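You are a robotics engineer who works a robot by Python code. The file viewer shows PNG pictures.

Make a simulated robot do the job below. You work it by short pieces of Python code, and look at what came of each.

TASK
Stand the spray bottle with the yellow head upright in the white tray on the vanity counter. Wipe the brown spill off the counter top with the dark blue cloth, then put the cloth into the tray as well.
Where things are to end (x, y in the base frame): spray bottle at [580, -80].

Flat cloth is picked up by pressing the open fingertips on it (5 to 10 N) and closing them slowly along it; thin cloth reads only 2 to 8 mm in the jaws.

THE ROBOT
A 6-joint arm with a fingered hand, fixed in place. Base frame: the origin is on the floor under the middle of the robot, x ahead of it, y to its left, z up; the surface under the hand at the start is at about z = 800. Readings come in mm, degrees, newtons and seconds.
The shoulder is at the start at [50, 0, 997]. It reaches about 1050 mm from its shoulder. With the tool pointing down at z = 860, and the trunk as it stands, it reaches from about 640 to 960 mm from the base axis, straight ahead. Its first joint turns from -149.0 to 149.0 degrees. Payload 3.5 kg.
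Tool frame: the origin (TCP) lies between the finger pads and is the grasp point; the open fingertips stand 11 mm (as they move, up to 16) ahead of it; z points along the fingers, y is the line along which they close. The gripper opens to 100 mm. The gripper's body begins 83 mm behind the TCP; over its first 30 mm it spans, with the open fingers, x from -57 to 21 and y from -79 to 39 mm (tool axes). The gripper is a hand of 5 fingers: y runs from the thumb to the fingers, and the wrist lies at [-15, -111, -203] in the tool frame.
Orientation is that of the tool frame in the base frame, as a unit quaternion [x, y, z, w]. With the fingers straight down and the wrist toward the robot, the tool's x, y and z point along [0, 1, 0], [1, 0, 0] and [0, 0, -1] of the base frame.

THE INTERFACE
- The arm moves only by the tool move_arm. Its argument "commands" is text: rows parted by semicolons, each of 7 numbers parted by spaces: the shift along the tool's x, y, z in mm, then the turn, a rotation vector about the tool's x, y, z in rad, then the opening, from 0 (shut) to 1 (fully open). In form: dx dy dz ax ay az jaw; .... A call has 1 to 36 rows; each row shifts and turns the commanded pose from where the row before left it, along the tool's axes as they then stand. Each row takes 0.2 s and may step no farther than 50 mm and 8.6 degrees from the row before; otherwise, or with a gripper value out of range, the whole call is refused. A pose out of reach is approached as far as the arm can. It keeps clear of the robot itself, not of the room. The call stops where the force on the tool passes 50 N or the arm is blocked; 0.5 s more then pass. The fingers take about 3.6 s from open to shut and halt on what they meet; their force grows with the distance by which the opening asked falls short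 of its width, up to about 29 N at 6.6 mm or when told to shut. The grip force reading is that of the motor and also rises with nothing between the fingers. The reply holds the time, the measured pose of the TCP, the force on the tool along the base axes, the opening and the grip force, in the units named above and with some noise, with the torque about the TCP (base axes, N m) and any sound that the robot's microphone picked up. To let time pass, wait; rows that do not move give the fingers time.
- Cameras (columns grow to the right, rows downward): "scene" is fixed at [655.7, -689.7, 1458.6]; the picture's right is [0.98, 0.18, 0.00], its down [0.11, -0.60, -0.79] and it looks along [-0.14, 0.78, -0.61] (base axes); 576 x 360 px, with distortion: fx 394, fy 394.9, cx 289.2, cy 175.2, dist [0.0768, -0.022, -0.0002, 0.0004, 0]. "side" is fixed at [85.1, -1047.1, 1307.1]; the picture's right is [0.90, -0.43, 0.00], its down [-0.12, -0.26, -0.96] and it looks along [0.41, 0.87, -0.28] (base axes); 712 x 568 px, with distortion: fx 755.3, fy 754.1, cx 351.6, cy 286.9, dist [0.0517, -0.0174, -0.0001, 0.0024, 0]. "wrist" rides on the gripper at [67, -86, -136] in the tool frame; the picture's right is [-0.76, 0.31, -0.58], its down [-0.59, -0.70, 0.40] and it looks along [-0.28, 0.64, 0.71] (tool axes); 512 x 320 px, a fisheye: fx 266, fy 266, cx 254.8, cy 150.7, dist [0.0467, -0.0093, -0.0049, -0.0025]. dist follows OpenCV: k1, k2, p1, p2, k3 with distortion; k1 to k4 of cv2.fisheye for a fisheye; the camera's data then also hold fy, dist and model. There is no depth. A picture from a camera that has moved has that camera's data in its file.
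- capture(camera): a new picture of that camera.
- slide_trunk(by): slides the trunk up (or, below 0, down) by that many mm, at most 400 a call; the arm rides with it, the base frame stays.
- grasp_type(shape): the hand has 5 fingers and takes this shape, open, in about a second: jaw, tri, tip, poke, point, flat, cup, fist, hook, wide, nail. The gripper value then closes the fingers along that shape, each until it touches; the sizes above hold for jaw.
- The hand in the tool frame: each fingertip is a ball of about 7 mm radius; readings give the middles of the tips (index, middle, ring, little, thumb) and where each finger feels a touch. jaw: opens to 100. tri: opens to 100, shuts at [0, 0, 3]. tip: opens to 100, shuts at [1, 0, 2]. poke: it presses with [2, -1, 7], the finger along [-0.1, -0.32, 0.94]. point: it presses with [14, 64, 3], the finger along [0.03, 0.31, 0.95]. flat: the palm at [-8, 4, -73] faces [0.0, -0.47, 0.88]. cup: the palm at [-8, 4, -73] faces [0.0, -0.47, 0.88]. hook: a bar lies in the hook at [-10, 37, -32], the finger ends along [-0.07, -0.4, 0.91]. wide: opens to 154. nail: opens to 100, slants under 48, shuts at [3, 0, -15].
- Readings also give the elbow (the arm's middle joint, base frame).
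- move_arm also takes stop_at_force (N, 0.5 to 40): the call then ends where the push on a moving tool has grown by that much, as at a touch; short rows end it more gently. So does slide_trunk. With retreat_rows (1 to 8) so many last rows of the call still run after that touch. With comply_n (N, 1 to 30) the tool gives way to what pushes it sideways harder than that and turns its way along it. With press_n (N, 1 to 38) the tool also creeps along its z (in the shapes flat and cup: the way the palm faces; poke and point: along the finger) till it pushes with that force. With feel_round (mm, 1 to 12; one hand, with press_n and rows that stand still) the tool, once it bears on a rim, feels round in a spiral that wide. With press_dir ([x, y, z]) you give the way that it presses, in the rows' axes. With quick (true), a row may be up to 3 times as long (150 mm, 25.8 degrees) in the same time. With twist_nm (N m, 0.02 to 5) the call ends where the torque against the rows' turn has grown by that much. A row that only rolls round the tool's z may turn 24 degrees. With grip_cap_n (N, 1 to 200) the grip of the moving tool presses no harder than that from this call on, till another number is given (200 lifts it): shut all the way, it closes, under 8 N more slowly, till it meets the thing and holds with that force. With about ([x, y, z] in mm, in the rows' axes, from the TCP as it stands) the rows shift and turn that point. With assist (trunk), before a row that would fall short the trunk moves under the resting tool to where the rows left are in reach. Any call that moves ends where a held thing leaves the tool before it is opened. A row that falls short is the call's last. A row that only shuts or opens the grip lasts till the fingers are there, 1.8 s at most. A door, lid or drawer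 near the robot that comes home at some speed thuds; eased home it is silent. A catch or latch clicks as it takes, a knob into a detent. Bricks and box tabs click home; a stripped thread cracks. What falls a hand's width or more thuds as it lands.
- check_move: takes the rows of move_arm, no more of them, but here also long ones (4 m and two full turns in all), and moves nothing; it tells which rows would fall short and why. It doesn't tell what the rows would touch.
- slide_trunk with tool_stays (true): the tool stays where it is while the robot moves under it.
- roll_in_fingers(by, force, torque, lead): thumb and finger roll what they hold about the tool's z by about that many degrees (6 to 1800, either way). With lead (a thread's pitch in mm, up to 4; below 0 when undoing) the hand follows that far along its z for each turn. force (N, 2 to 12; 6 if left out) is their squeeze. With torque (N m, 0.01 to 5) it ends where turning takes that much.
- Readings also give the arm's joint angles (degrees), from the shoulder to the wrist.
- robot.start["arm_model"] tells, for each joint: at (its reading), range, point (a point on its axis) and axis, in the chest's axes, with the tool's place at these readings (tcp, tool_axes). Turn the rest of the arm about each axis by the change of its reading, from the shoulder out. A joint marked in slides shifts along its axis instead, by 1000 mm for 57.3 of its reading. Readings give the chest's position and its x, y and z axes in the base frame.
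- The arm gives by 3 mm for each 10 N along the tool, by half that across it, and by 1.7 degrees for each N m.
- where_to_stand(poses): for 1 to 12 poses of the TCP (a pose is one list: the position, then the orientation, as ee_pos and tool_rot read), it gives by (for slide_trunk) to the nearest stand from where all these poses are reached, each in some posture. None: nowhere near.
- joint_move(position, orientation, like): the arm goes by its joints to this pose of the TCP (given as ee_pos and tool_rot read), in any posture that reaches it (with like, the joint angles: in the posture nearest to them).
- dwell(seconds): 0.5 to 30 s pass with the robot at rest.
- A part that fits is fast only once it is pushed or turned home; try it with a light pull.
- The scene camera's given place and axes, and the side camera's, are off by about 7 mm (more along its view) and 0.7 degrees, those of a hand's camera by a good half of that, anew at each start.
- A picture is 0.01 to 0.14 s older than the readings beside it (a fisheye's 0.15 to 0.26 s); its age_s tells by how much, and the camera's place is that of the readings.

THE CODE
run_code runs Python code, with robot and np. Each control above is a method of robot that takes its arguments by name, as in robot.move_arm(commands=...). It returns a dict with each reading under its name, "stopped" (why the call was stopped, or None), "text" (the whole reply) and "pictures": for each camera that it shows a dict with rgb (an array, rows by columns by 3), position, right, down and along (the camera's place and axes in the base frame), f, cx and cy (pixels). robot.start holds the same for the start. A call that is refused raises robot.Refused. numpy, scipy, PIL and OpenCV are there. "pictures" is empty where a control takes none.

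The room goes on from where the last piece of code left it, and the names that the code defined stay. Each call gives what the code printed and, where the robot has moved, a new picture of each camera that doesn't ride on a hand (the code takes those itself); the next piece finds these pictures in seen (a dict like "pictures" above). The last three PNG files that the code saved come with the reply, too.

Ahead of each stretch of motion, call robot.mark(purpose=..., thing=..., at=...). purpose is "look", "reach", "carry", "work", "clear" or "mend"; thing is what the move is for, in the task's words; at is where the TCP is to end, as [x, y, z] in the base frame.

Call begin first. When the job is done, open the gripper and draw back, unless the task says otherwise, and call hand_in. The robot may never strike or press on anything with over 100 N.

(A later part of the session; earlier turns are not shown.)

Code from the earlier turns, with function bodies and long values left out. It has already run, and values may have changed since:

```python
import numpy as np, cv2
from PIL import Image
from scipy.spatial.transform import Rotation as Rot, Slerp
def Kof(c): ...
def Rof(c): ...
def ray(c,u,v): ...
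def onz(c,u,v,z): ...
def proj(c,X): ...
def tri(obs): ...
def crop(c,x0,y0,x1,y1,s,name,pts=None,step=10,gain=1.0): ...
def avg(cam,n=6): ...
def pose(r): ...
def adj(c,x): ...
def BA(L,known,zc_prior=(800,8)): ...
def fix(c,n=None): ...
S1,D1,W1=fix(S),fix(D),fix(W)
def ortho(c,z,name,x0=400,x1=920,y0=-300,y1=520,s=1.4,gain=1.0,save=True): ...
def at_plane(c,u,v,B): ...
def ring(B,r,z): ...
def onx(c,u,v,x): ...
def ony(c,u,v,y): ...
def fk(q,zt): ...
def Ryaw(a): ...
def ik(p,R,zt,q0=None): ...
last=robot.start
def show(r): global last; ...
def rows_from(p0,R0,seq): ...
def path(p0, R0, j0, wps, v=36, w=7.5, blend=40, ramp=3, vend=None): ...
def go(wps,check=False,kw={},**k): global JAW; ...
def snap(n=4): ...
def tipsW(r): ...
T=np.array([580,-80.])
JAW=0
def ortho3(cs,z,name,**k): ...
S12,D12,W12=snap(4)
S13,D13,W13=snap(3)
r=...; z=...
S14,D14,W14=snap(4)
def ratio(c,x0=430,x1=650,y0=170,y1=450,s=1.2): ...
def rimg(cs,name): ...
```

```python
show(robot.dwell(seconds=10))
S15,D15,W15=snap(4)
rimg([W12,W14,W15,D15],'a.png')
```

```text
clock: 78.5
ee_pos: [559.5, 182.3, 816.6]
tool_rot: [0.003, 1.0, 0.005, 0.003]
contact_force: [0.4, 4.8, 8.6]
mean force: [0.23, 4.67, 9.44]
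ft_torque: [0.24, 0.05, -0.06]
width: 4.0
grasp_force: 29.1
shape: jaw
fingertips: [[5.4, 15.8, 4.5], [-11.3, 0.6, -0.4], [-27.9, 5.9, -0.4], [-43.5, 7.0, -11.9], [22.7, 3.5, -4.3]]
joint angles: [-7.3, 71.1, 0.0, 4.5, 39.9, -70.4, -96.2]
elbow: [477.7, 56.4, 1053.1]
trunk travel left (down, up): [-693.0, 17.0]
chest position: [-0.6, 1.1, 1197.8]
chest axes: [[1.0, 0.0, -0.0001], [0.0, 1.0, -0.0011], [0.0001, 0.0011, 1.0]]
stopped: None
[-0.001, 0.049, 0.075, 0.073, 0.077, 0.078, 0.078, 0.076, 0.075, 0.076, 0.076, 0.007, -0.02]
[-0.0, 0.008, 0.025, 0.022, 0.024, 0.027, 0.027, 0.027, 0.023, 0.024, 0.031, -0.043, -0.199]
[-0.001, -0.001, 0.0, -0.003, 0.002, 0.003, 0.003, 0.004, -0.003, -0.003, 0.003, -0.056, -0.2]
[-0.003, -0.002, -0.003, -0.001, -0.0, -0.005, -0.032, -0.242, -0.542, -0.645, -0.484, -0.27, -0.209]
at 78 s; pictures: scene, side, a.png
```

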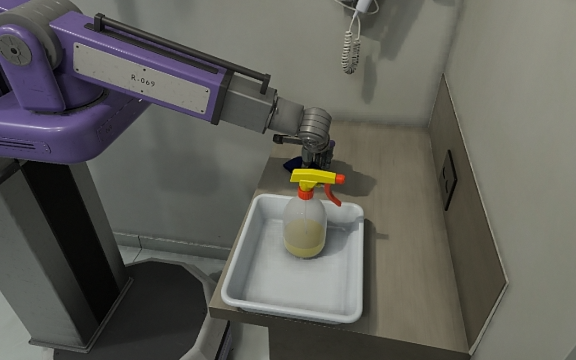

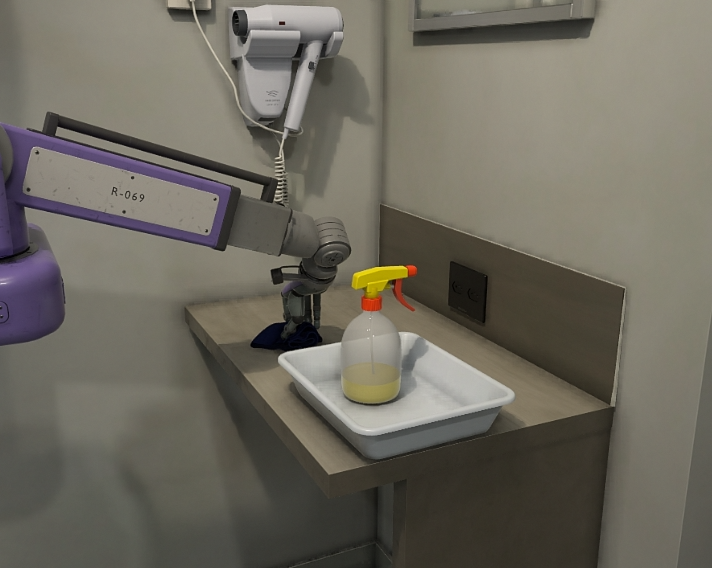

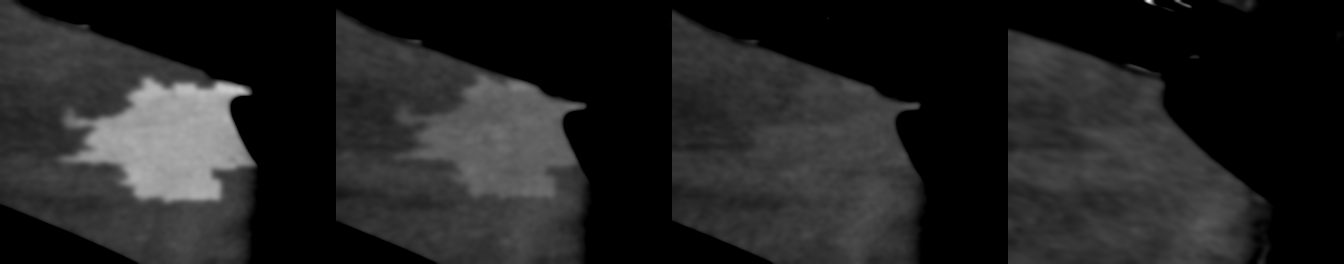

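```python
robot.mark(purpose='carry',thing='dark blue cloth',at=[600,-204,824])
r=go([([561,180,880],Ryaw(90),0),([570,125,990],Ryaw(90),0)],v=28,ramp=3,blend=30)
S16,D16,W16=snap(4)
crop(W16,0,0,512,320,2,'a.png',step=40,gain=1.3)
ortho3((S16,D16),799,'b.png',x0=420,x1=700,y0=100,y1=490,s=1.7,gain=1.5)
p,R=pose(last)
crop(D16,220,170,380,370,5,'c.png',[p-[0,0,d] for d in (0,20,40,60,80)],gain=1.6)
```

```text
10 rows
clock: 80.8
ee_pos: [571.7, 122.8, 987.0]
tool_rot: [-0.003, 1.0, -0.005, 0.001]
contact_force: [0.1, 1.8, 0.4]
ft_torque: [0.0, 0.02, -0.03]
width: 4.0
grasp_force: 29.4
shape: jaw
fingertips: [[5.6, 15.0, 3.5], [-11.3, 0.6, -0.4], [-27.9, 5.9, -0.4], [-43.5, 7.0, -11.9], [22.7, 3.5, -4.3]]
joint angles: [-1.5, 89.3, 0.0, 3.2, 36.4, -88.7, -89.5]
elbow: [487.9, 8.6, 1192.3]
joints allow a turn about the tool's z of: [20.0, -50.0]
trunk travel left (down, up): [-693.0, 17.0]
chest position: [0.3, 0.8, 1198.4]
chest axes: [[1.0, 0.0, -0.0007], [0.0, 1.0, -0.0007], [0.0007, 0.0007, 1.0]]
stopped: None
at 81 s; pictures: scene, side, a.png, b.png, c.png
```

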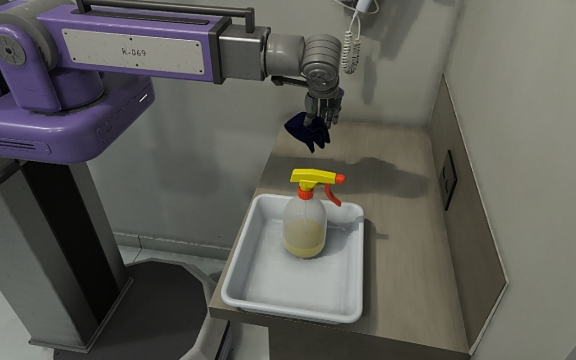

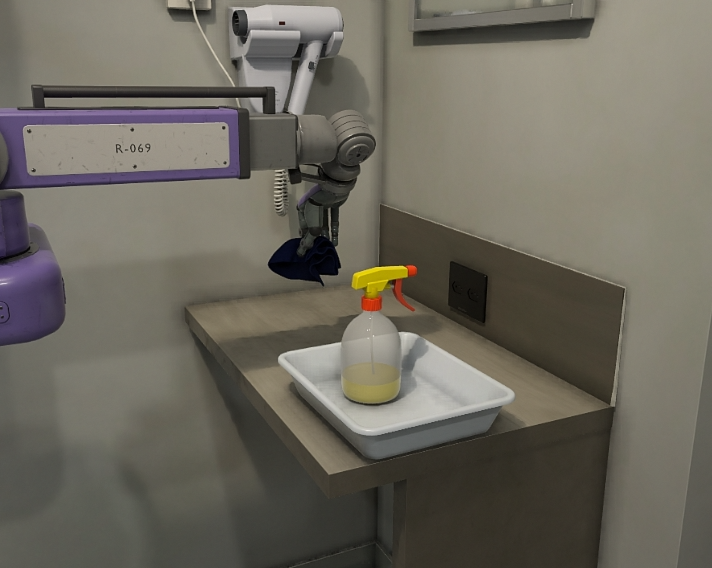

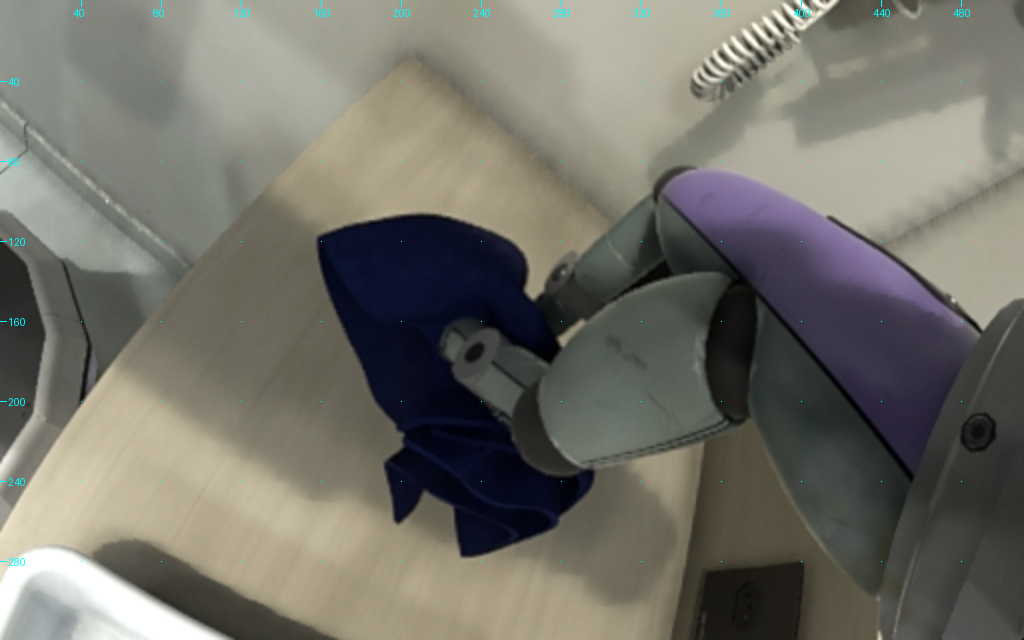

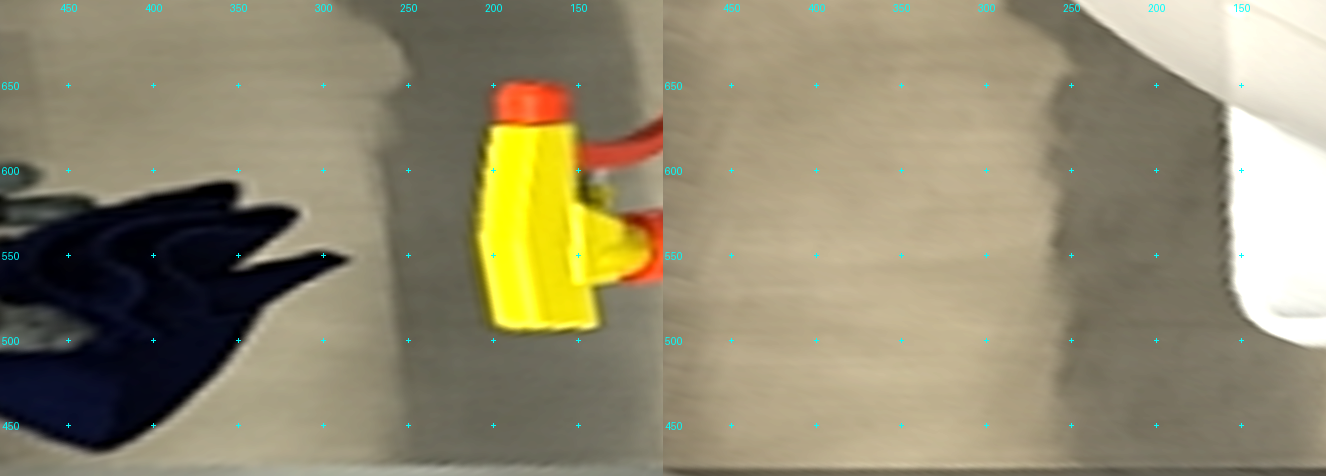

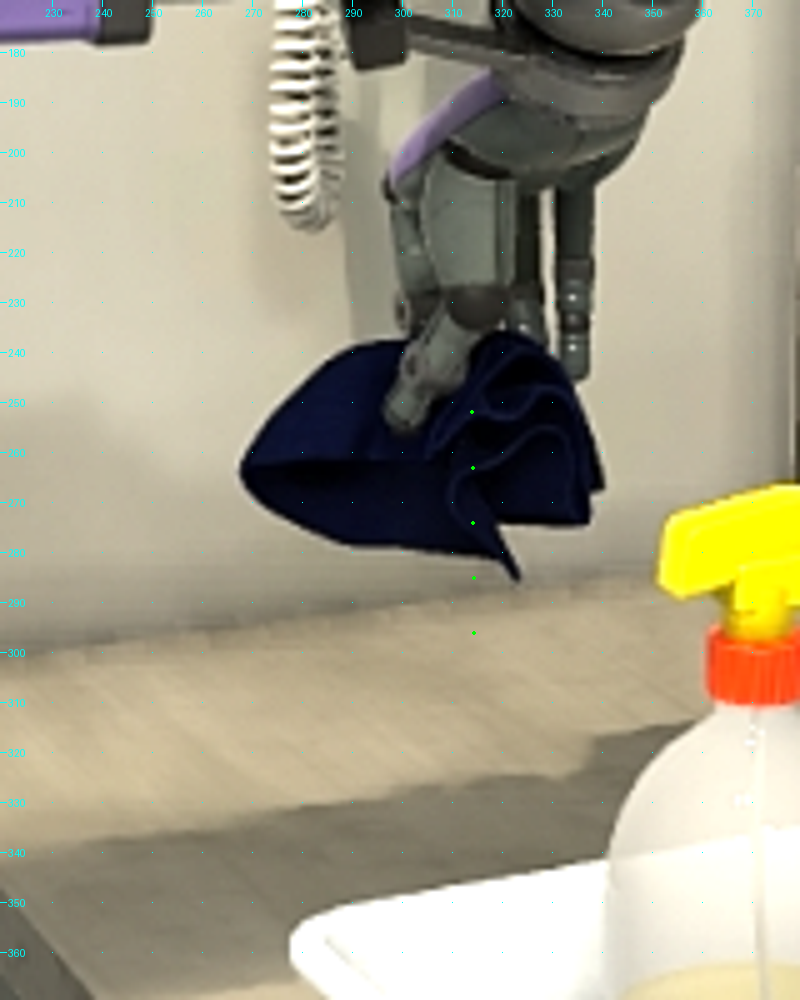

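```python
wps=[([582,50,1092],Ryaw(88),0),([602,-199,1088],Ryaw(85),0),([602,-199,865],Ryaw(92),0)]
p0,R0=pose(last); seq=path(p0,R0,0,[(np.array(a,float),b,c) for a,b,c in wps],v=32,blend=45)
t=robot.check_move(commands=rows_from(p0,R0,seq))['text']; print(t)
if 'every row is in reach' in t:
    r=go(wps,v=32,blend=45)
    S17,D17,W17=snap(3)
    crop(W17,0,0,512,320,2,'a.png',step=40,gain=1.1)
    crop(D17,270,250,520,470,4,'c.png',step=20,gain=1.2)
```

```text
would fall short: row 3, 4, 5, 6, 7, 8, 9, 10, 11, 12 (row 3: the arm would meet the robot's body; short by 15.0 mm and 0.0 degrees; another posture of the arm reaches the last pose; with assist the robot looks for a place from which the rows are in reach)
fingertips at the last pose, as now bent (base frame): [[594.0, -183.0, 860.0], [611.0, -197.0, 865.0], [628.0, -192.0, 864.0], [643.0, -189.0, 876.0], [577.0, -195.0, 868.0]]
at 81 s; pictures: scene, side
```

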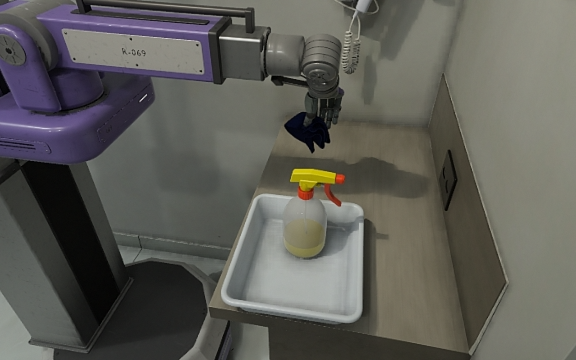

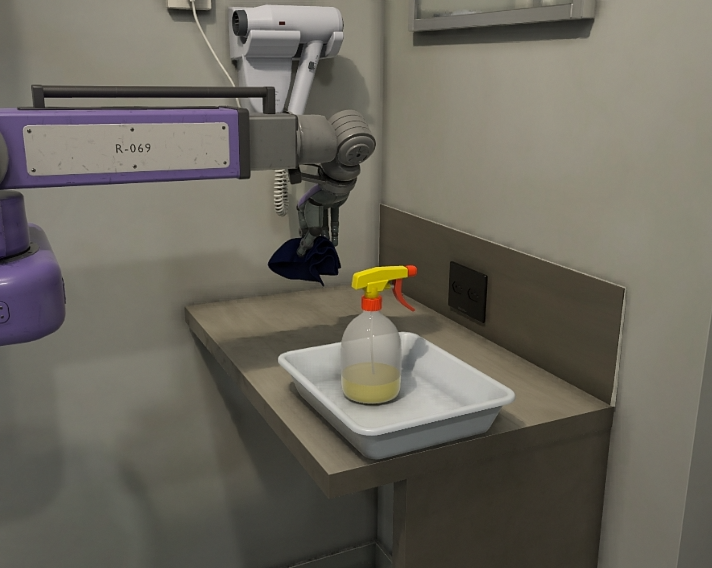

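```python
def chk(wps,**k):
    p0,R0=pose(last); seq=path(p0,R0,JAW,[(np.array(a,float),b,c) for a,b,c in wps],**k)
    return robot.check_move(commands=rows_from(p0,R0,seq))['text'].split('\n')[0],len(seq)
def Rt(yaw,t): return Rot.from_euler('y',-t,degrees=True)*Ryaw(yaw)
for (y1,t1),(y2,t2),(y3,t3) in [((70,0),(50,0),(70,0)),((65,0),(45,0),(60,0)),((60,0),(30,0),(45,0)),((88,10),(80,15),(85,0)),((85,12),(78,18),(80,0)),((88,15),(85,22),(90,5)),((80,8),(70,10),(75,0))]:
    w_=[([590,50,1092],Rt(y1,t1),0),([605,-199,1088],Rt(y2,t2),0),([602,-199,865],Rt(y3,t3),0)]
    print(y1,t1,y2,t2,y3,t3,chk(w_,v=32,blend=45))
```

```text
70 0 50 0 70 0 ("would fall short: row 4, 5, 6, 7, 8 (row 4: the arm would meet the robot's body; short by 31.0 mm and 5.0 degrees; another posture of the arm reaches the last pose; with assist the robot looks for a place from which the rows are in reach)", 22)
65 0 45 0 60 0 ("would fall short: row 4, 5, 6, 7, 8, 9, 10 (row 4: the arm would meet the robot's body; short by 26.0 mm and 5.0 degrees; another posture of the arm reaches the last pose; with assist the robot looks for a place from which the rows are in reach)", 22)
60 0 30 0 45 0 ('every row is in reach', 22)
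88 10 80 15 85 0 ('every row is in reach', 22)
85 12 78 18 80 0 ('every row is in reach', 22)
88 15 85 22 90 5 ('every row is in reach', 22)
80 8 70 10 75 0 ('every row is in reach', 22)
at 81 s; pictures: scene, side
```

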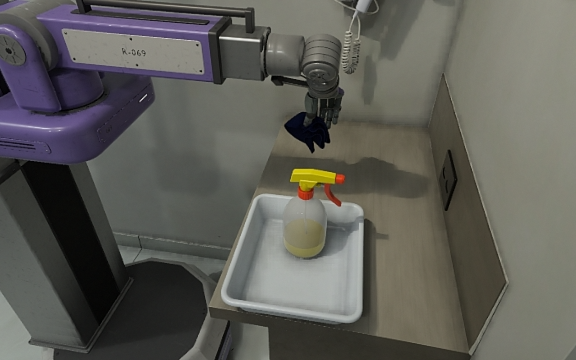

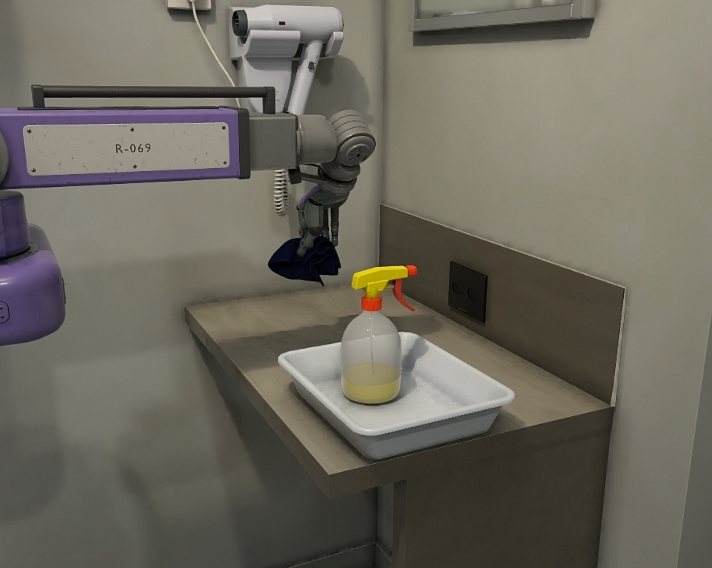

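```python
wps=[([590,50,1092],Rt(88,12),0),([604,-199,1088],Rt(82,18),0),([602,-199,865],Rt(88,2),0)]
t=chk(wps,v=32,blend=45); print(t)
if 'every row is in reach' in t[0]:
    r=go(wps,v=32,blend=45)
    S17,D17,W17=snap(3)
    crop(W17,0,0,512,320,2,'a.png',step=40,gain=1.1)
    crop(D17,270,250,520,470,4,'c.png',step=20,gain=1.2)
```

```text
('every row is in reach', 22)
22 rows
clock: 86.3
ee_pos: [602.8, -196.7, 863.2]
tool_rot: [0.018, 1.0, 0.0, 0.016]
contact_force: [0.5, 0.1, -0.8]
ft_torque: [0.02, -0.03, 0.0]
width: 4.0
grasp_force: 28.6
shape: jaw
fingertips: [[6.1, 16.2, 3.9], [-11.3, 0.6, -0.4], [-27.9, 5.9, -0.4], [-43.5, 7.0, -11.9], [21.5, 4.6, -4.1]]
joint angles: [29.1, 78.4, 0.0, 9.7, 33.3, -94.8, -119.8]
elbow: [521.2, -260.6, 1086.3]
joints allow a turn about the tool's z of: [270.0, -60.0]
trunk travel left (down, up): [-693.0, 17.0]
chest position: [0.3, -0.1, 1197.5]
chest axes: [[1.0, 0.0, -0.0007], [0.0, 1.0, 0.0], [0.0007, 0.0, 1.0]]
stopped: None
at 86 s; pictures: scene, side, a.png, c.png
```

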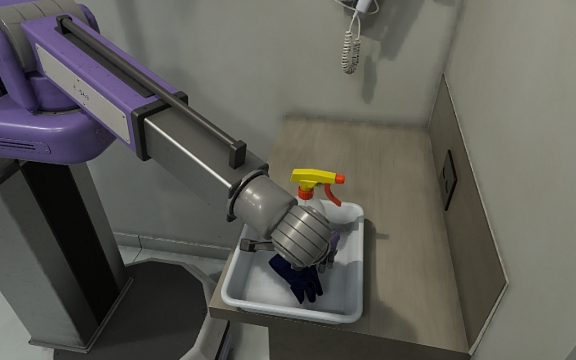

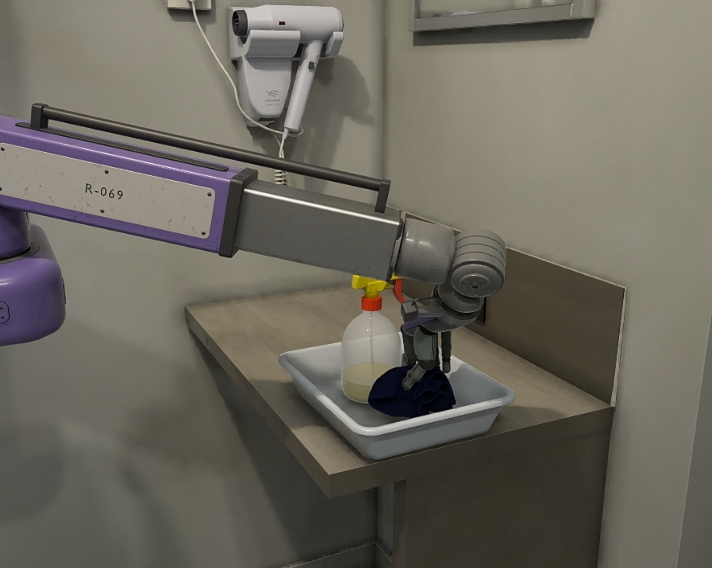

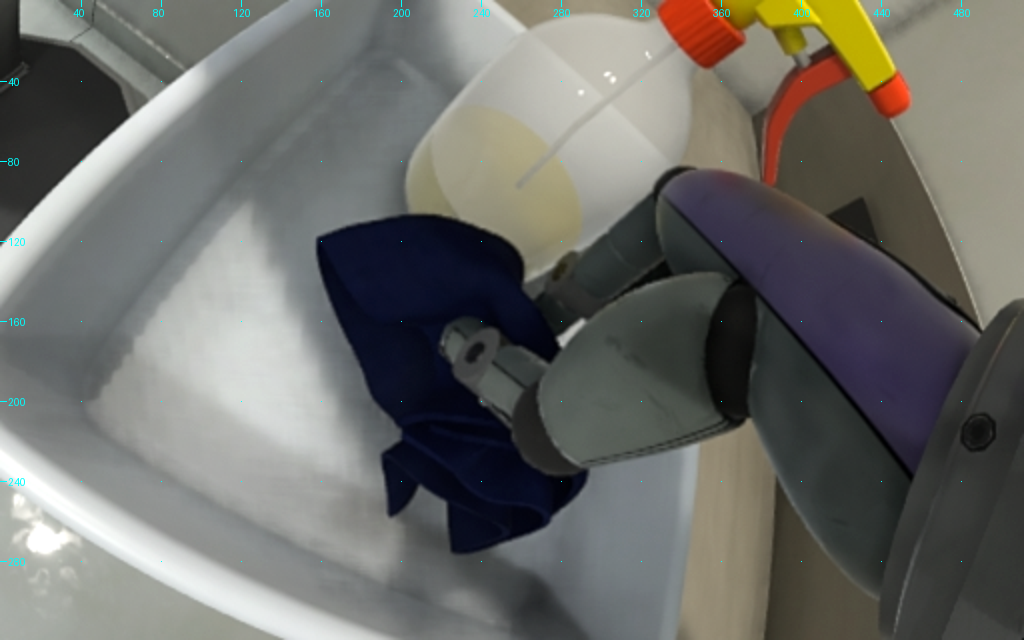

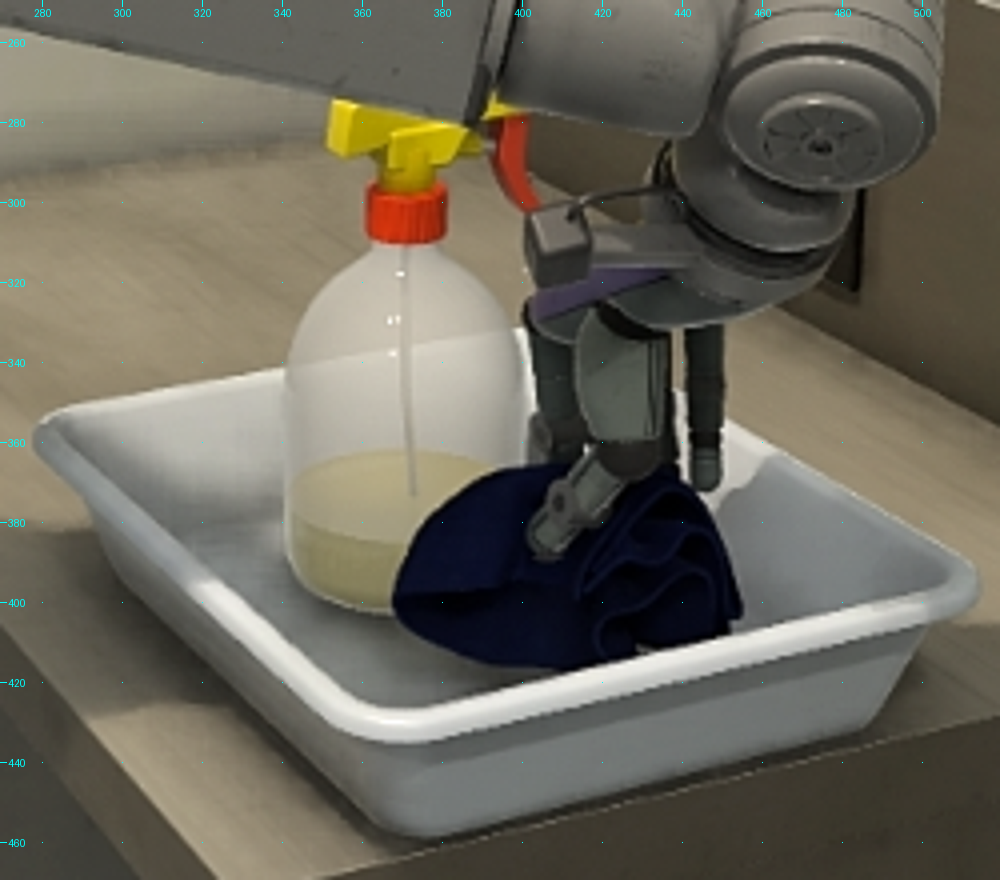

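```python
r=go([([602,-200,829],Rt(88,0),0)],v=10,ramp=2)
robot.mark(purpose='clear',thing='dark blue cloth',at=[605,-225,1010])
r=robot.move_arm(commands='0 0 0 0 0 0 0.45'); JAW=0.45; show(r)
S18,D18,W18=snap(3)
crop(W18,0,0,512,320,2,'a.png',step=40,gain=1.3)
crop(D18,270,250,520,470,4,'c.png',step=20,gain=1.2)
```

```text
6 rows
clock: 87.9
ee_pos: [598.1, -199.6, 829.9]
tool_rot: [0.017, 1.0, 0.001, 0.002]
contact_force: [-1.4, 0.4, 0.2]
ft_torque: [0.01, -0.05, 0.02]
width: 4.0
grasp_force: 29.2
shape: jaw
fingertips: [[6.1, 16.2, 3.9], [-11.3, -1.1, -1.0], [-27.9, 5.9, -0.4], [-43.5, 7.0, -11.9], [21.5, 4.6, -4.1]]
joint angles: [29.3, 75.6, 0.0, 10.4, 32.7, -93.7, -120.5]
elbow: [524.4, -266.2, 1060.0]
joints allow a turn about the tool's z of: [270.0, -60.0]
trunk travel left (down, up): [-693.0, 17.0]
chest position: [0.2, -0.1, 1197.5]
chest axes: [[1.0, 0.0, -0.0007], [0.0, 1.0, 0.0], [0.0007, 0.0, 1.0]]
stopped: None
clock: 89.5
ee_pos: [598.3, -199.5, 829.6]
tool_rot: [0.017, 1.0, 0.001, 0.002]
contact_force: [-0.1, 0.3, 0.0]
mean force: [-0.19, 0.16, 0.24]
ft_torque: [-0.02, 0.0, -0.01]
width: 26.6
grasp_force: 6.5
shape: jaw
fingertips: [[6.3, 15.6, 1.9], [-11.2, 16.4, 1.9], [-27.3, 16.9, -0.1], [-42.5, 18.6, -11.1], [1.7, -9.0, -2.4]]
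joint angles: [29.2, 75.6, 0.0, 10.4, 32.6, -93.7, -120.5]
elbow: [523.3, -265.7, 1058.9]
joints allow a turn about the tool's z of: [270.0, -60.0]
trunk travel left (down, up): [-693.0, 17.0]
chest position: [0.3, -0.1, 1197.5]
chest axes: [[1.0, 0.0, -0.0007], [0.0, 1.0, 0.0], [0.0007, 0.0, 1.0]]
stopped: None
at 90 s; pictures: scene, side, a.png, c.png
```

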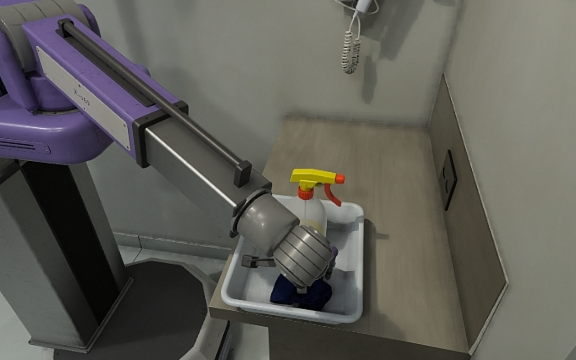

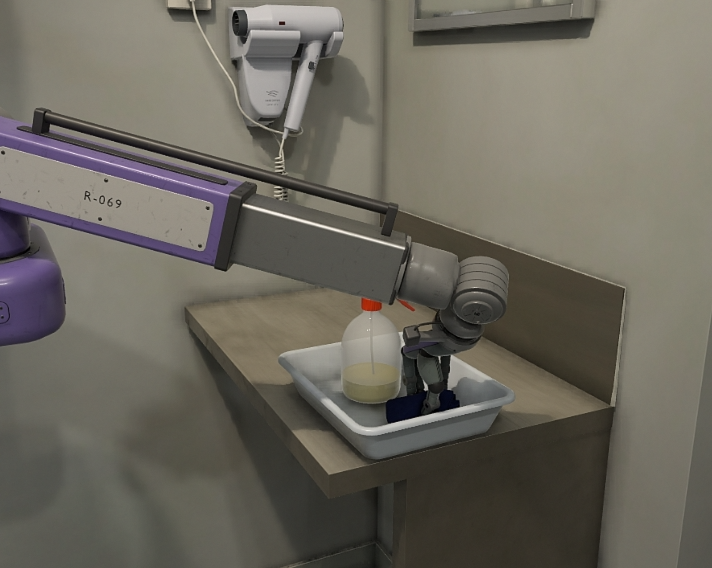

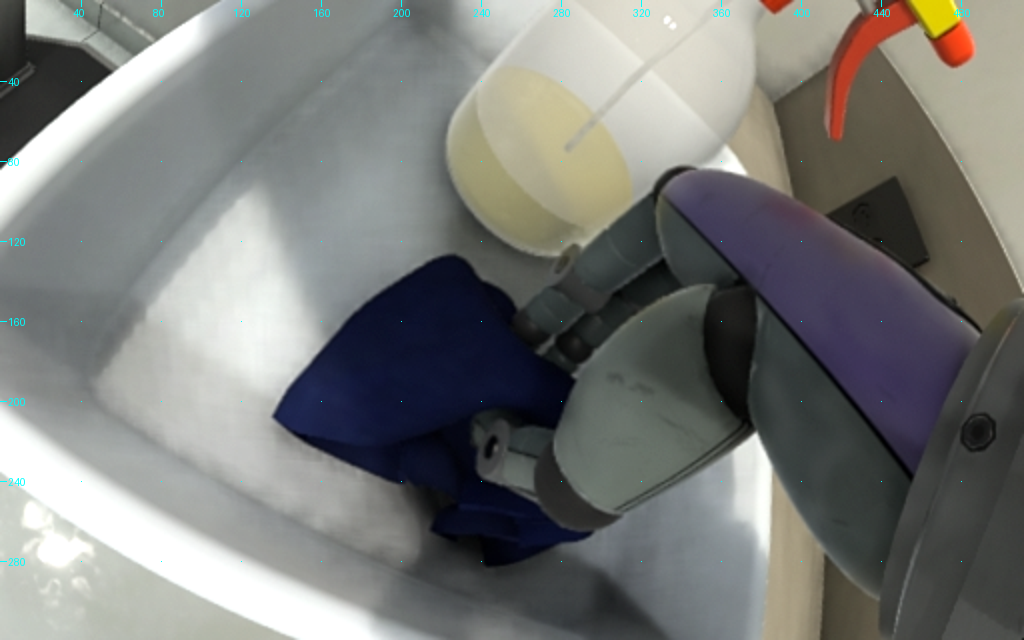

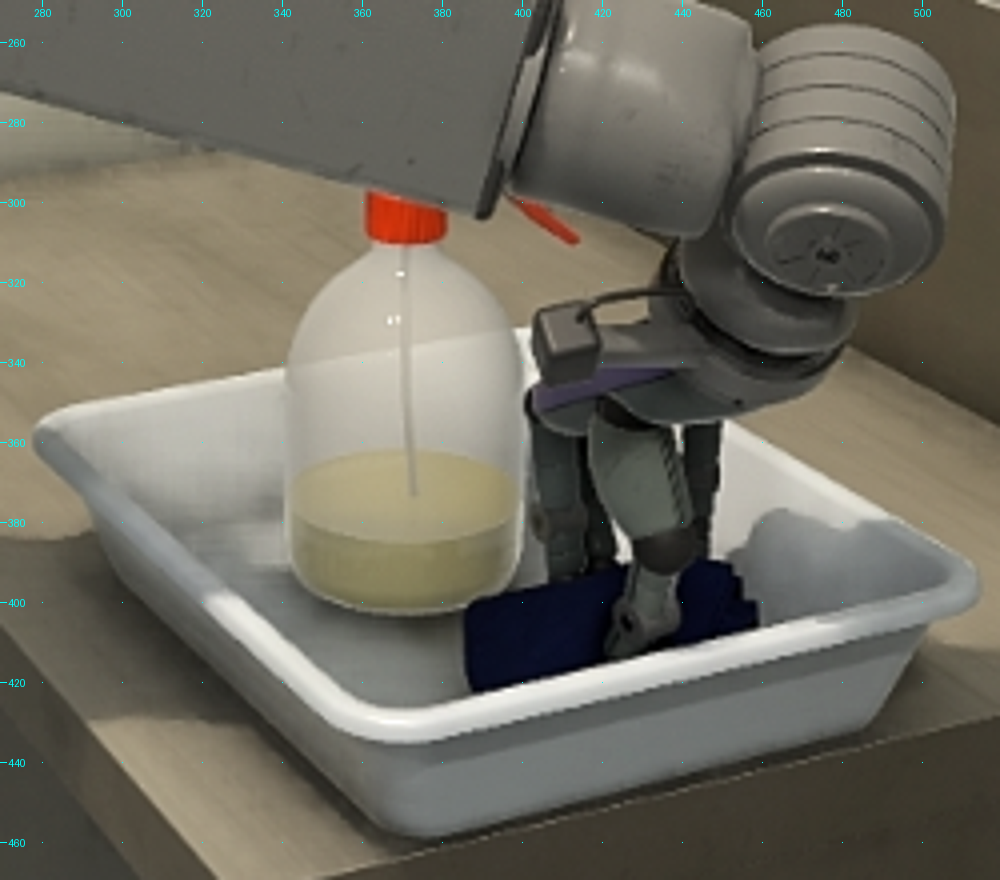

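```python
r=robot.move_arm(commands='0 0 0 0 0 0 0.5; 0 0 0 0 0 0 0.5; 0 0 0 0 0 0 0.5'); JAW=0.5; show(r)
wps=[([599,-206,900],Rt(86,3),0.52),([570,-255,1030],Rt(70,14),1.0)]
t=chk(wps,v=24,blend=30); print(t)
if 'every row is in reach' in t[0] and r['width']>42:
    r=go(wps,v=24,blend=30)
S19,D19,W19=snap(4)
crop(W19,0,0,512,320,2,'a.png',step=40,gain=1.1)
pts=np.vstack([ring(T,46,z+3) for z in (810,885)]+[ring(T,15.5,961)])
crop(D19,270,250,520,470,4,'c.png',pts,step=20,gain=1.2)
ortho3((S19,D19),799,'b.png',x0=420,x1=700,y0=100,y1=490,s=1.7,gain=1.5)
```

```text
clock: 91.7
ee_pos: [598.3, -199.5, 829.6]
tool_rot: [0.017, 1.0, 0.001, 0.002]
contact_force: [0.2, -0.7, 0.5]
mean force: [-0.04, 0.03, 0.06]
ft_torque: [-0.01, -0.01, -0.02]
width: 46.8
grasp_force: 0.9
shape: jaw
fingertips: [[5.8, 36.3, 3.2], [-11.6, 25.3, 3.2], [-28.5, 26.9, -0.7], [-42.4, 28.6, -11.8], [-0.5, -25.7, 1.9]]
joint angles: [29.2, 75.6, 0.0, 10.4, 32.6, -93.7, -120.5]
elbow: [523.3, -265.7, 1058.9]
joints allow a turn about the tool's z of: [270.0, -60.0]
trunk travel left (down, up): [-693.0, 17.0]
chest position: [0.3, -0.1, 1197.5]
chest axes: [[1.0, 0.0, -0.0007], [0.0, 1.0, 0.0], [0.0007, 0.0, 1.0]]
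stopped: None
('every row is in reach', 12)
12 rows
clock: 94.6
ee_pos: [569.8, -255.9, 1030.1]
tool_rot: [0.174, 0.977, 0.02, 0.121]
contact_force: [0.2, -0.2, 0.6]
ft_torque: [-0.01, -0.02, -0.02]
width: 99.0
grasp_force: 0.2
shape: jaw
fingertips: [[5.7, 53.7, -0.2], [-10.4, 56.0, 3.9], [-27.9, 55.1, 0.1], [-43.0, 53.2, -20.5], [-0.3, -56.8, 3.0]]
joint angles: [39.2, 92.3, 0.0, 5.6, 43.5, -94.6, -110.8]
elbow: [420.5, -299.8, 1218.2]
joints allow a turn about the tool's z of: [50.0, -50.0]
trunk travel left (down, up): [-693.0, 17.0]
chest position: [0.0, -0.3, 1197.5]
chest axes: [[1.0, 0.0, -0.0005], [0.0, 1.0, 0.0001], [0.0005, -0.0001, 1.0]]
stopped: None
at 95 s; pictures: scene, side, a.png, c.png, b.png
```

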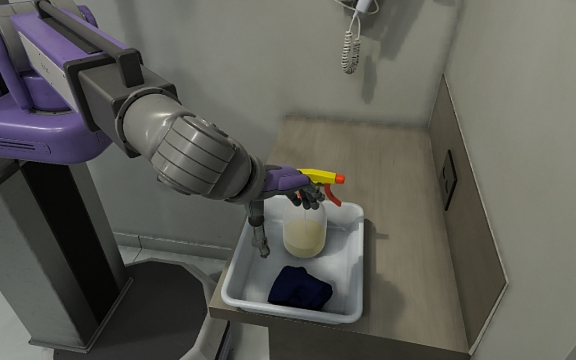

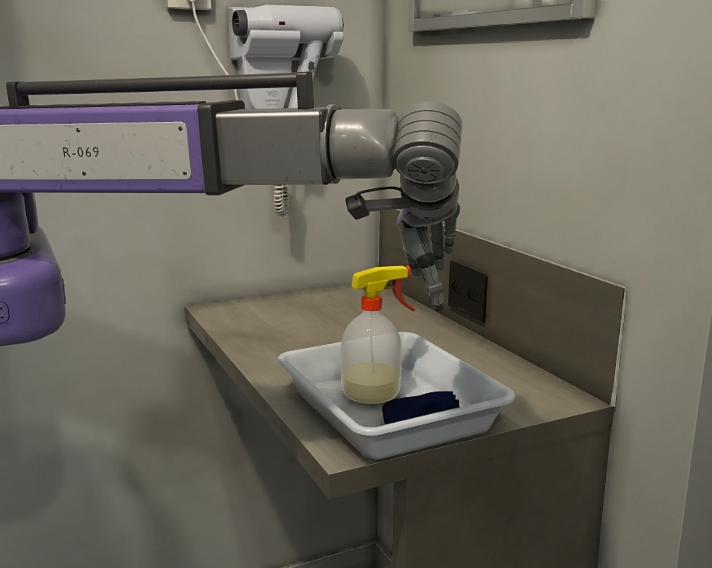

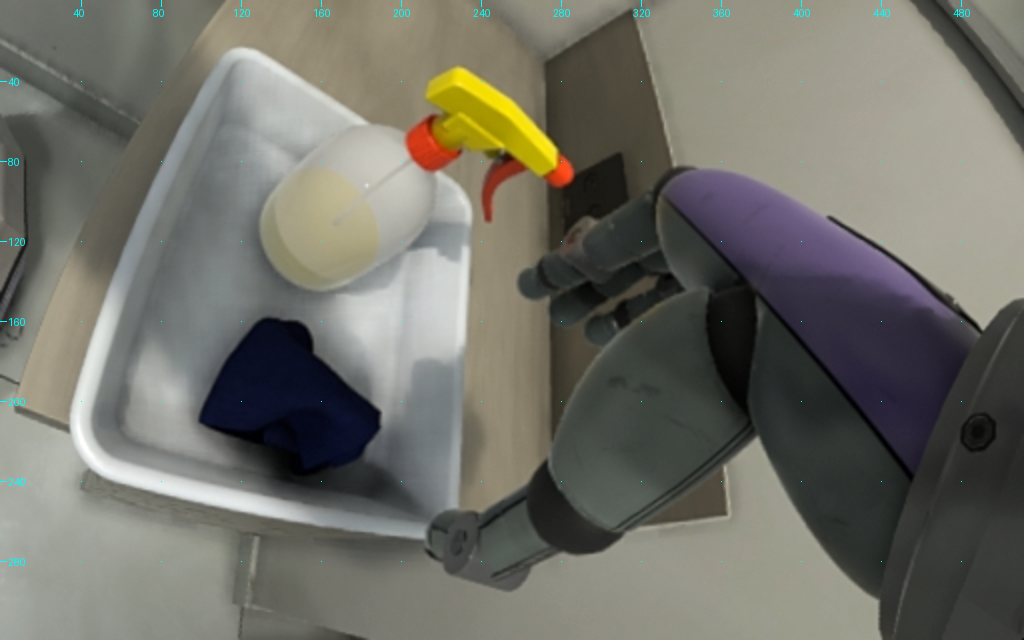

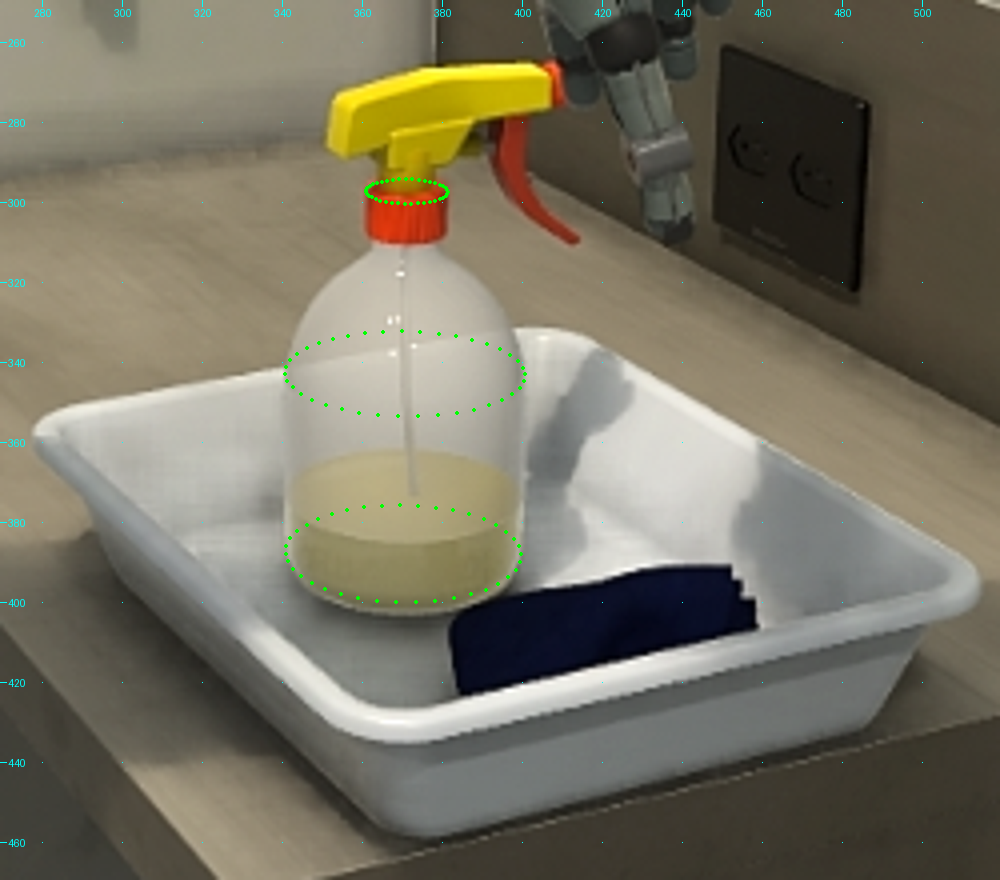

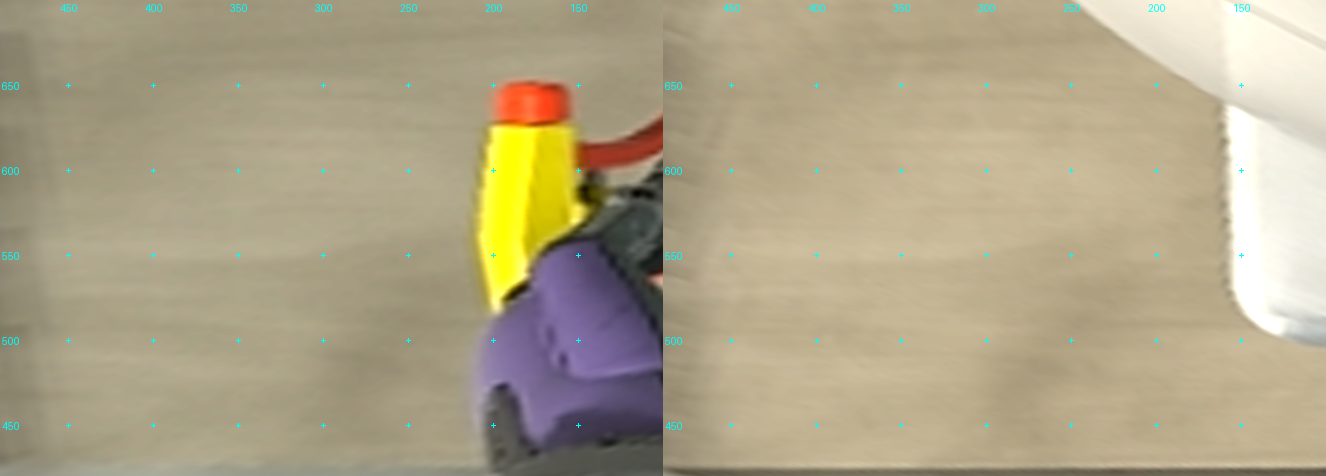

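```python
print('collar',tri([(S18,305.5,192),(D19,371,303),(W19,216.5,71)]))
rimg([S1,S18,D19,W19],'a.png')
print(tipsW(last).round(0))
```

```text
collar (array([579.9, -78.3, 951.2]), [0.6, 0.7, 0.9])
[0.004, 0.0, 0.13, 0.491, 0.466, 0.461, 0.443, 0.449, 0.484, 0.616, 0.617, 0.117, 0.016]
[-0.003, -0.005, -0.0, -0.005, -0.006, 0.0, -0.001, 0.0, -0.014, -0.016, -0.011, -0.013, -0.017]
[0.002, -0.001, -0.004, -0.008, -0.006, -0.004, -0.005, -0.008, -0.015, -0.017, -0.011, -0.013, -0.016]
[0.0, 0.0, 0.0, 0.0, 0.0, 0.0, 0.0, 0.0, 0.0, 0.009, 0.078, 0.165, 0.222]
[[ 583. -204. 1033.]
 [ 599. -207. 1033.]
 [ 614. -214. 1041.]
 [ 622. -221. 1064.]
 [ 552. -309. 1023.]]
at 95 s; pictures: a.png
```

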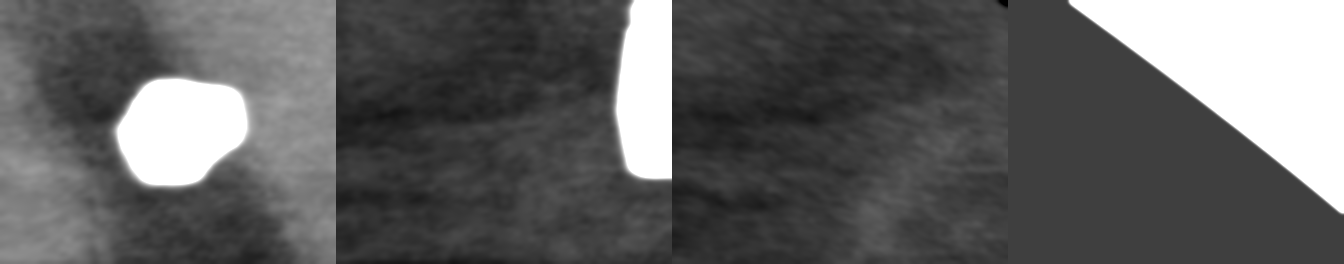

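Request:
hand_in()

```text
Handed in.
```

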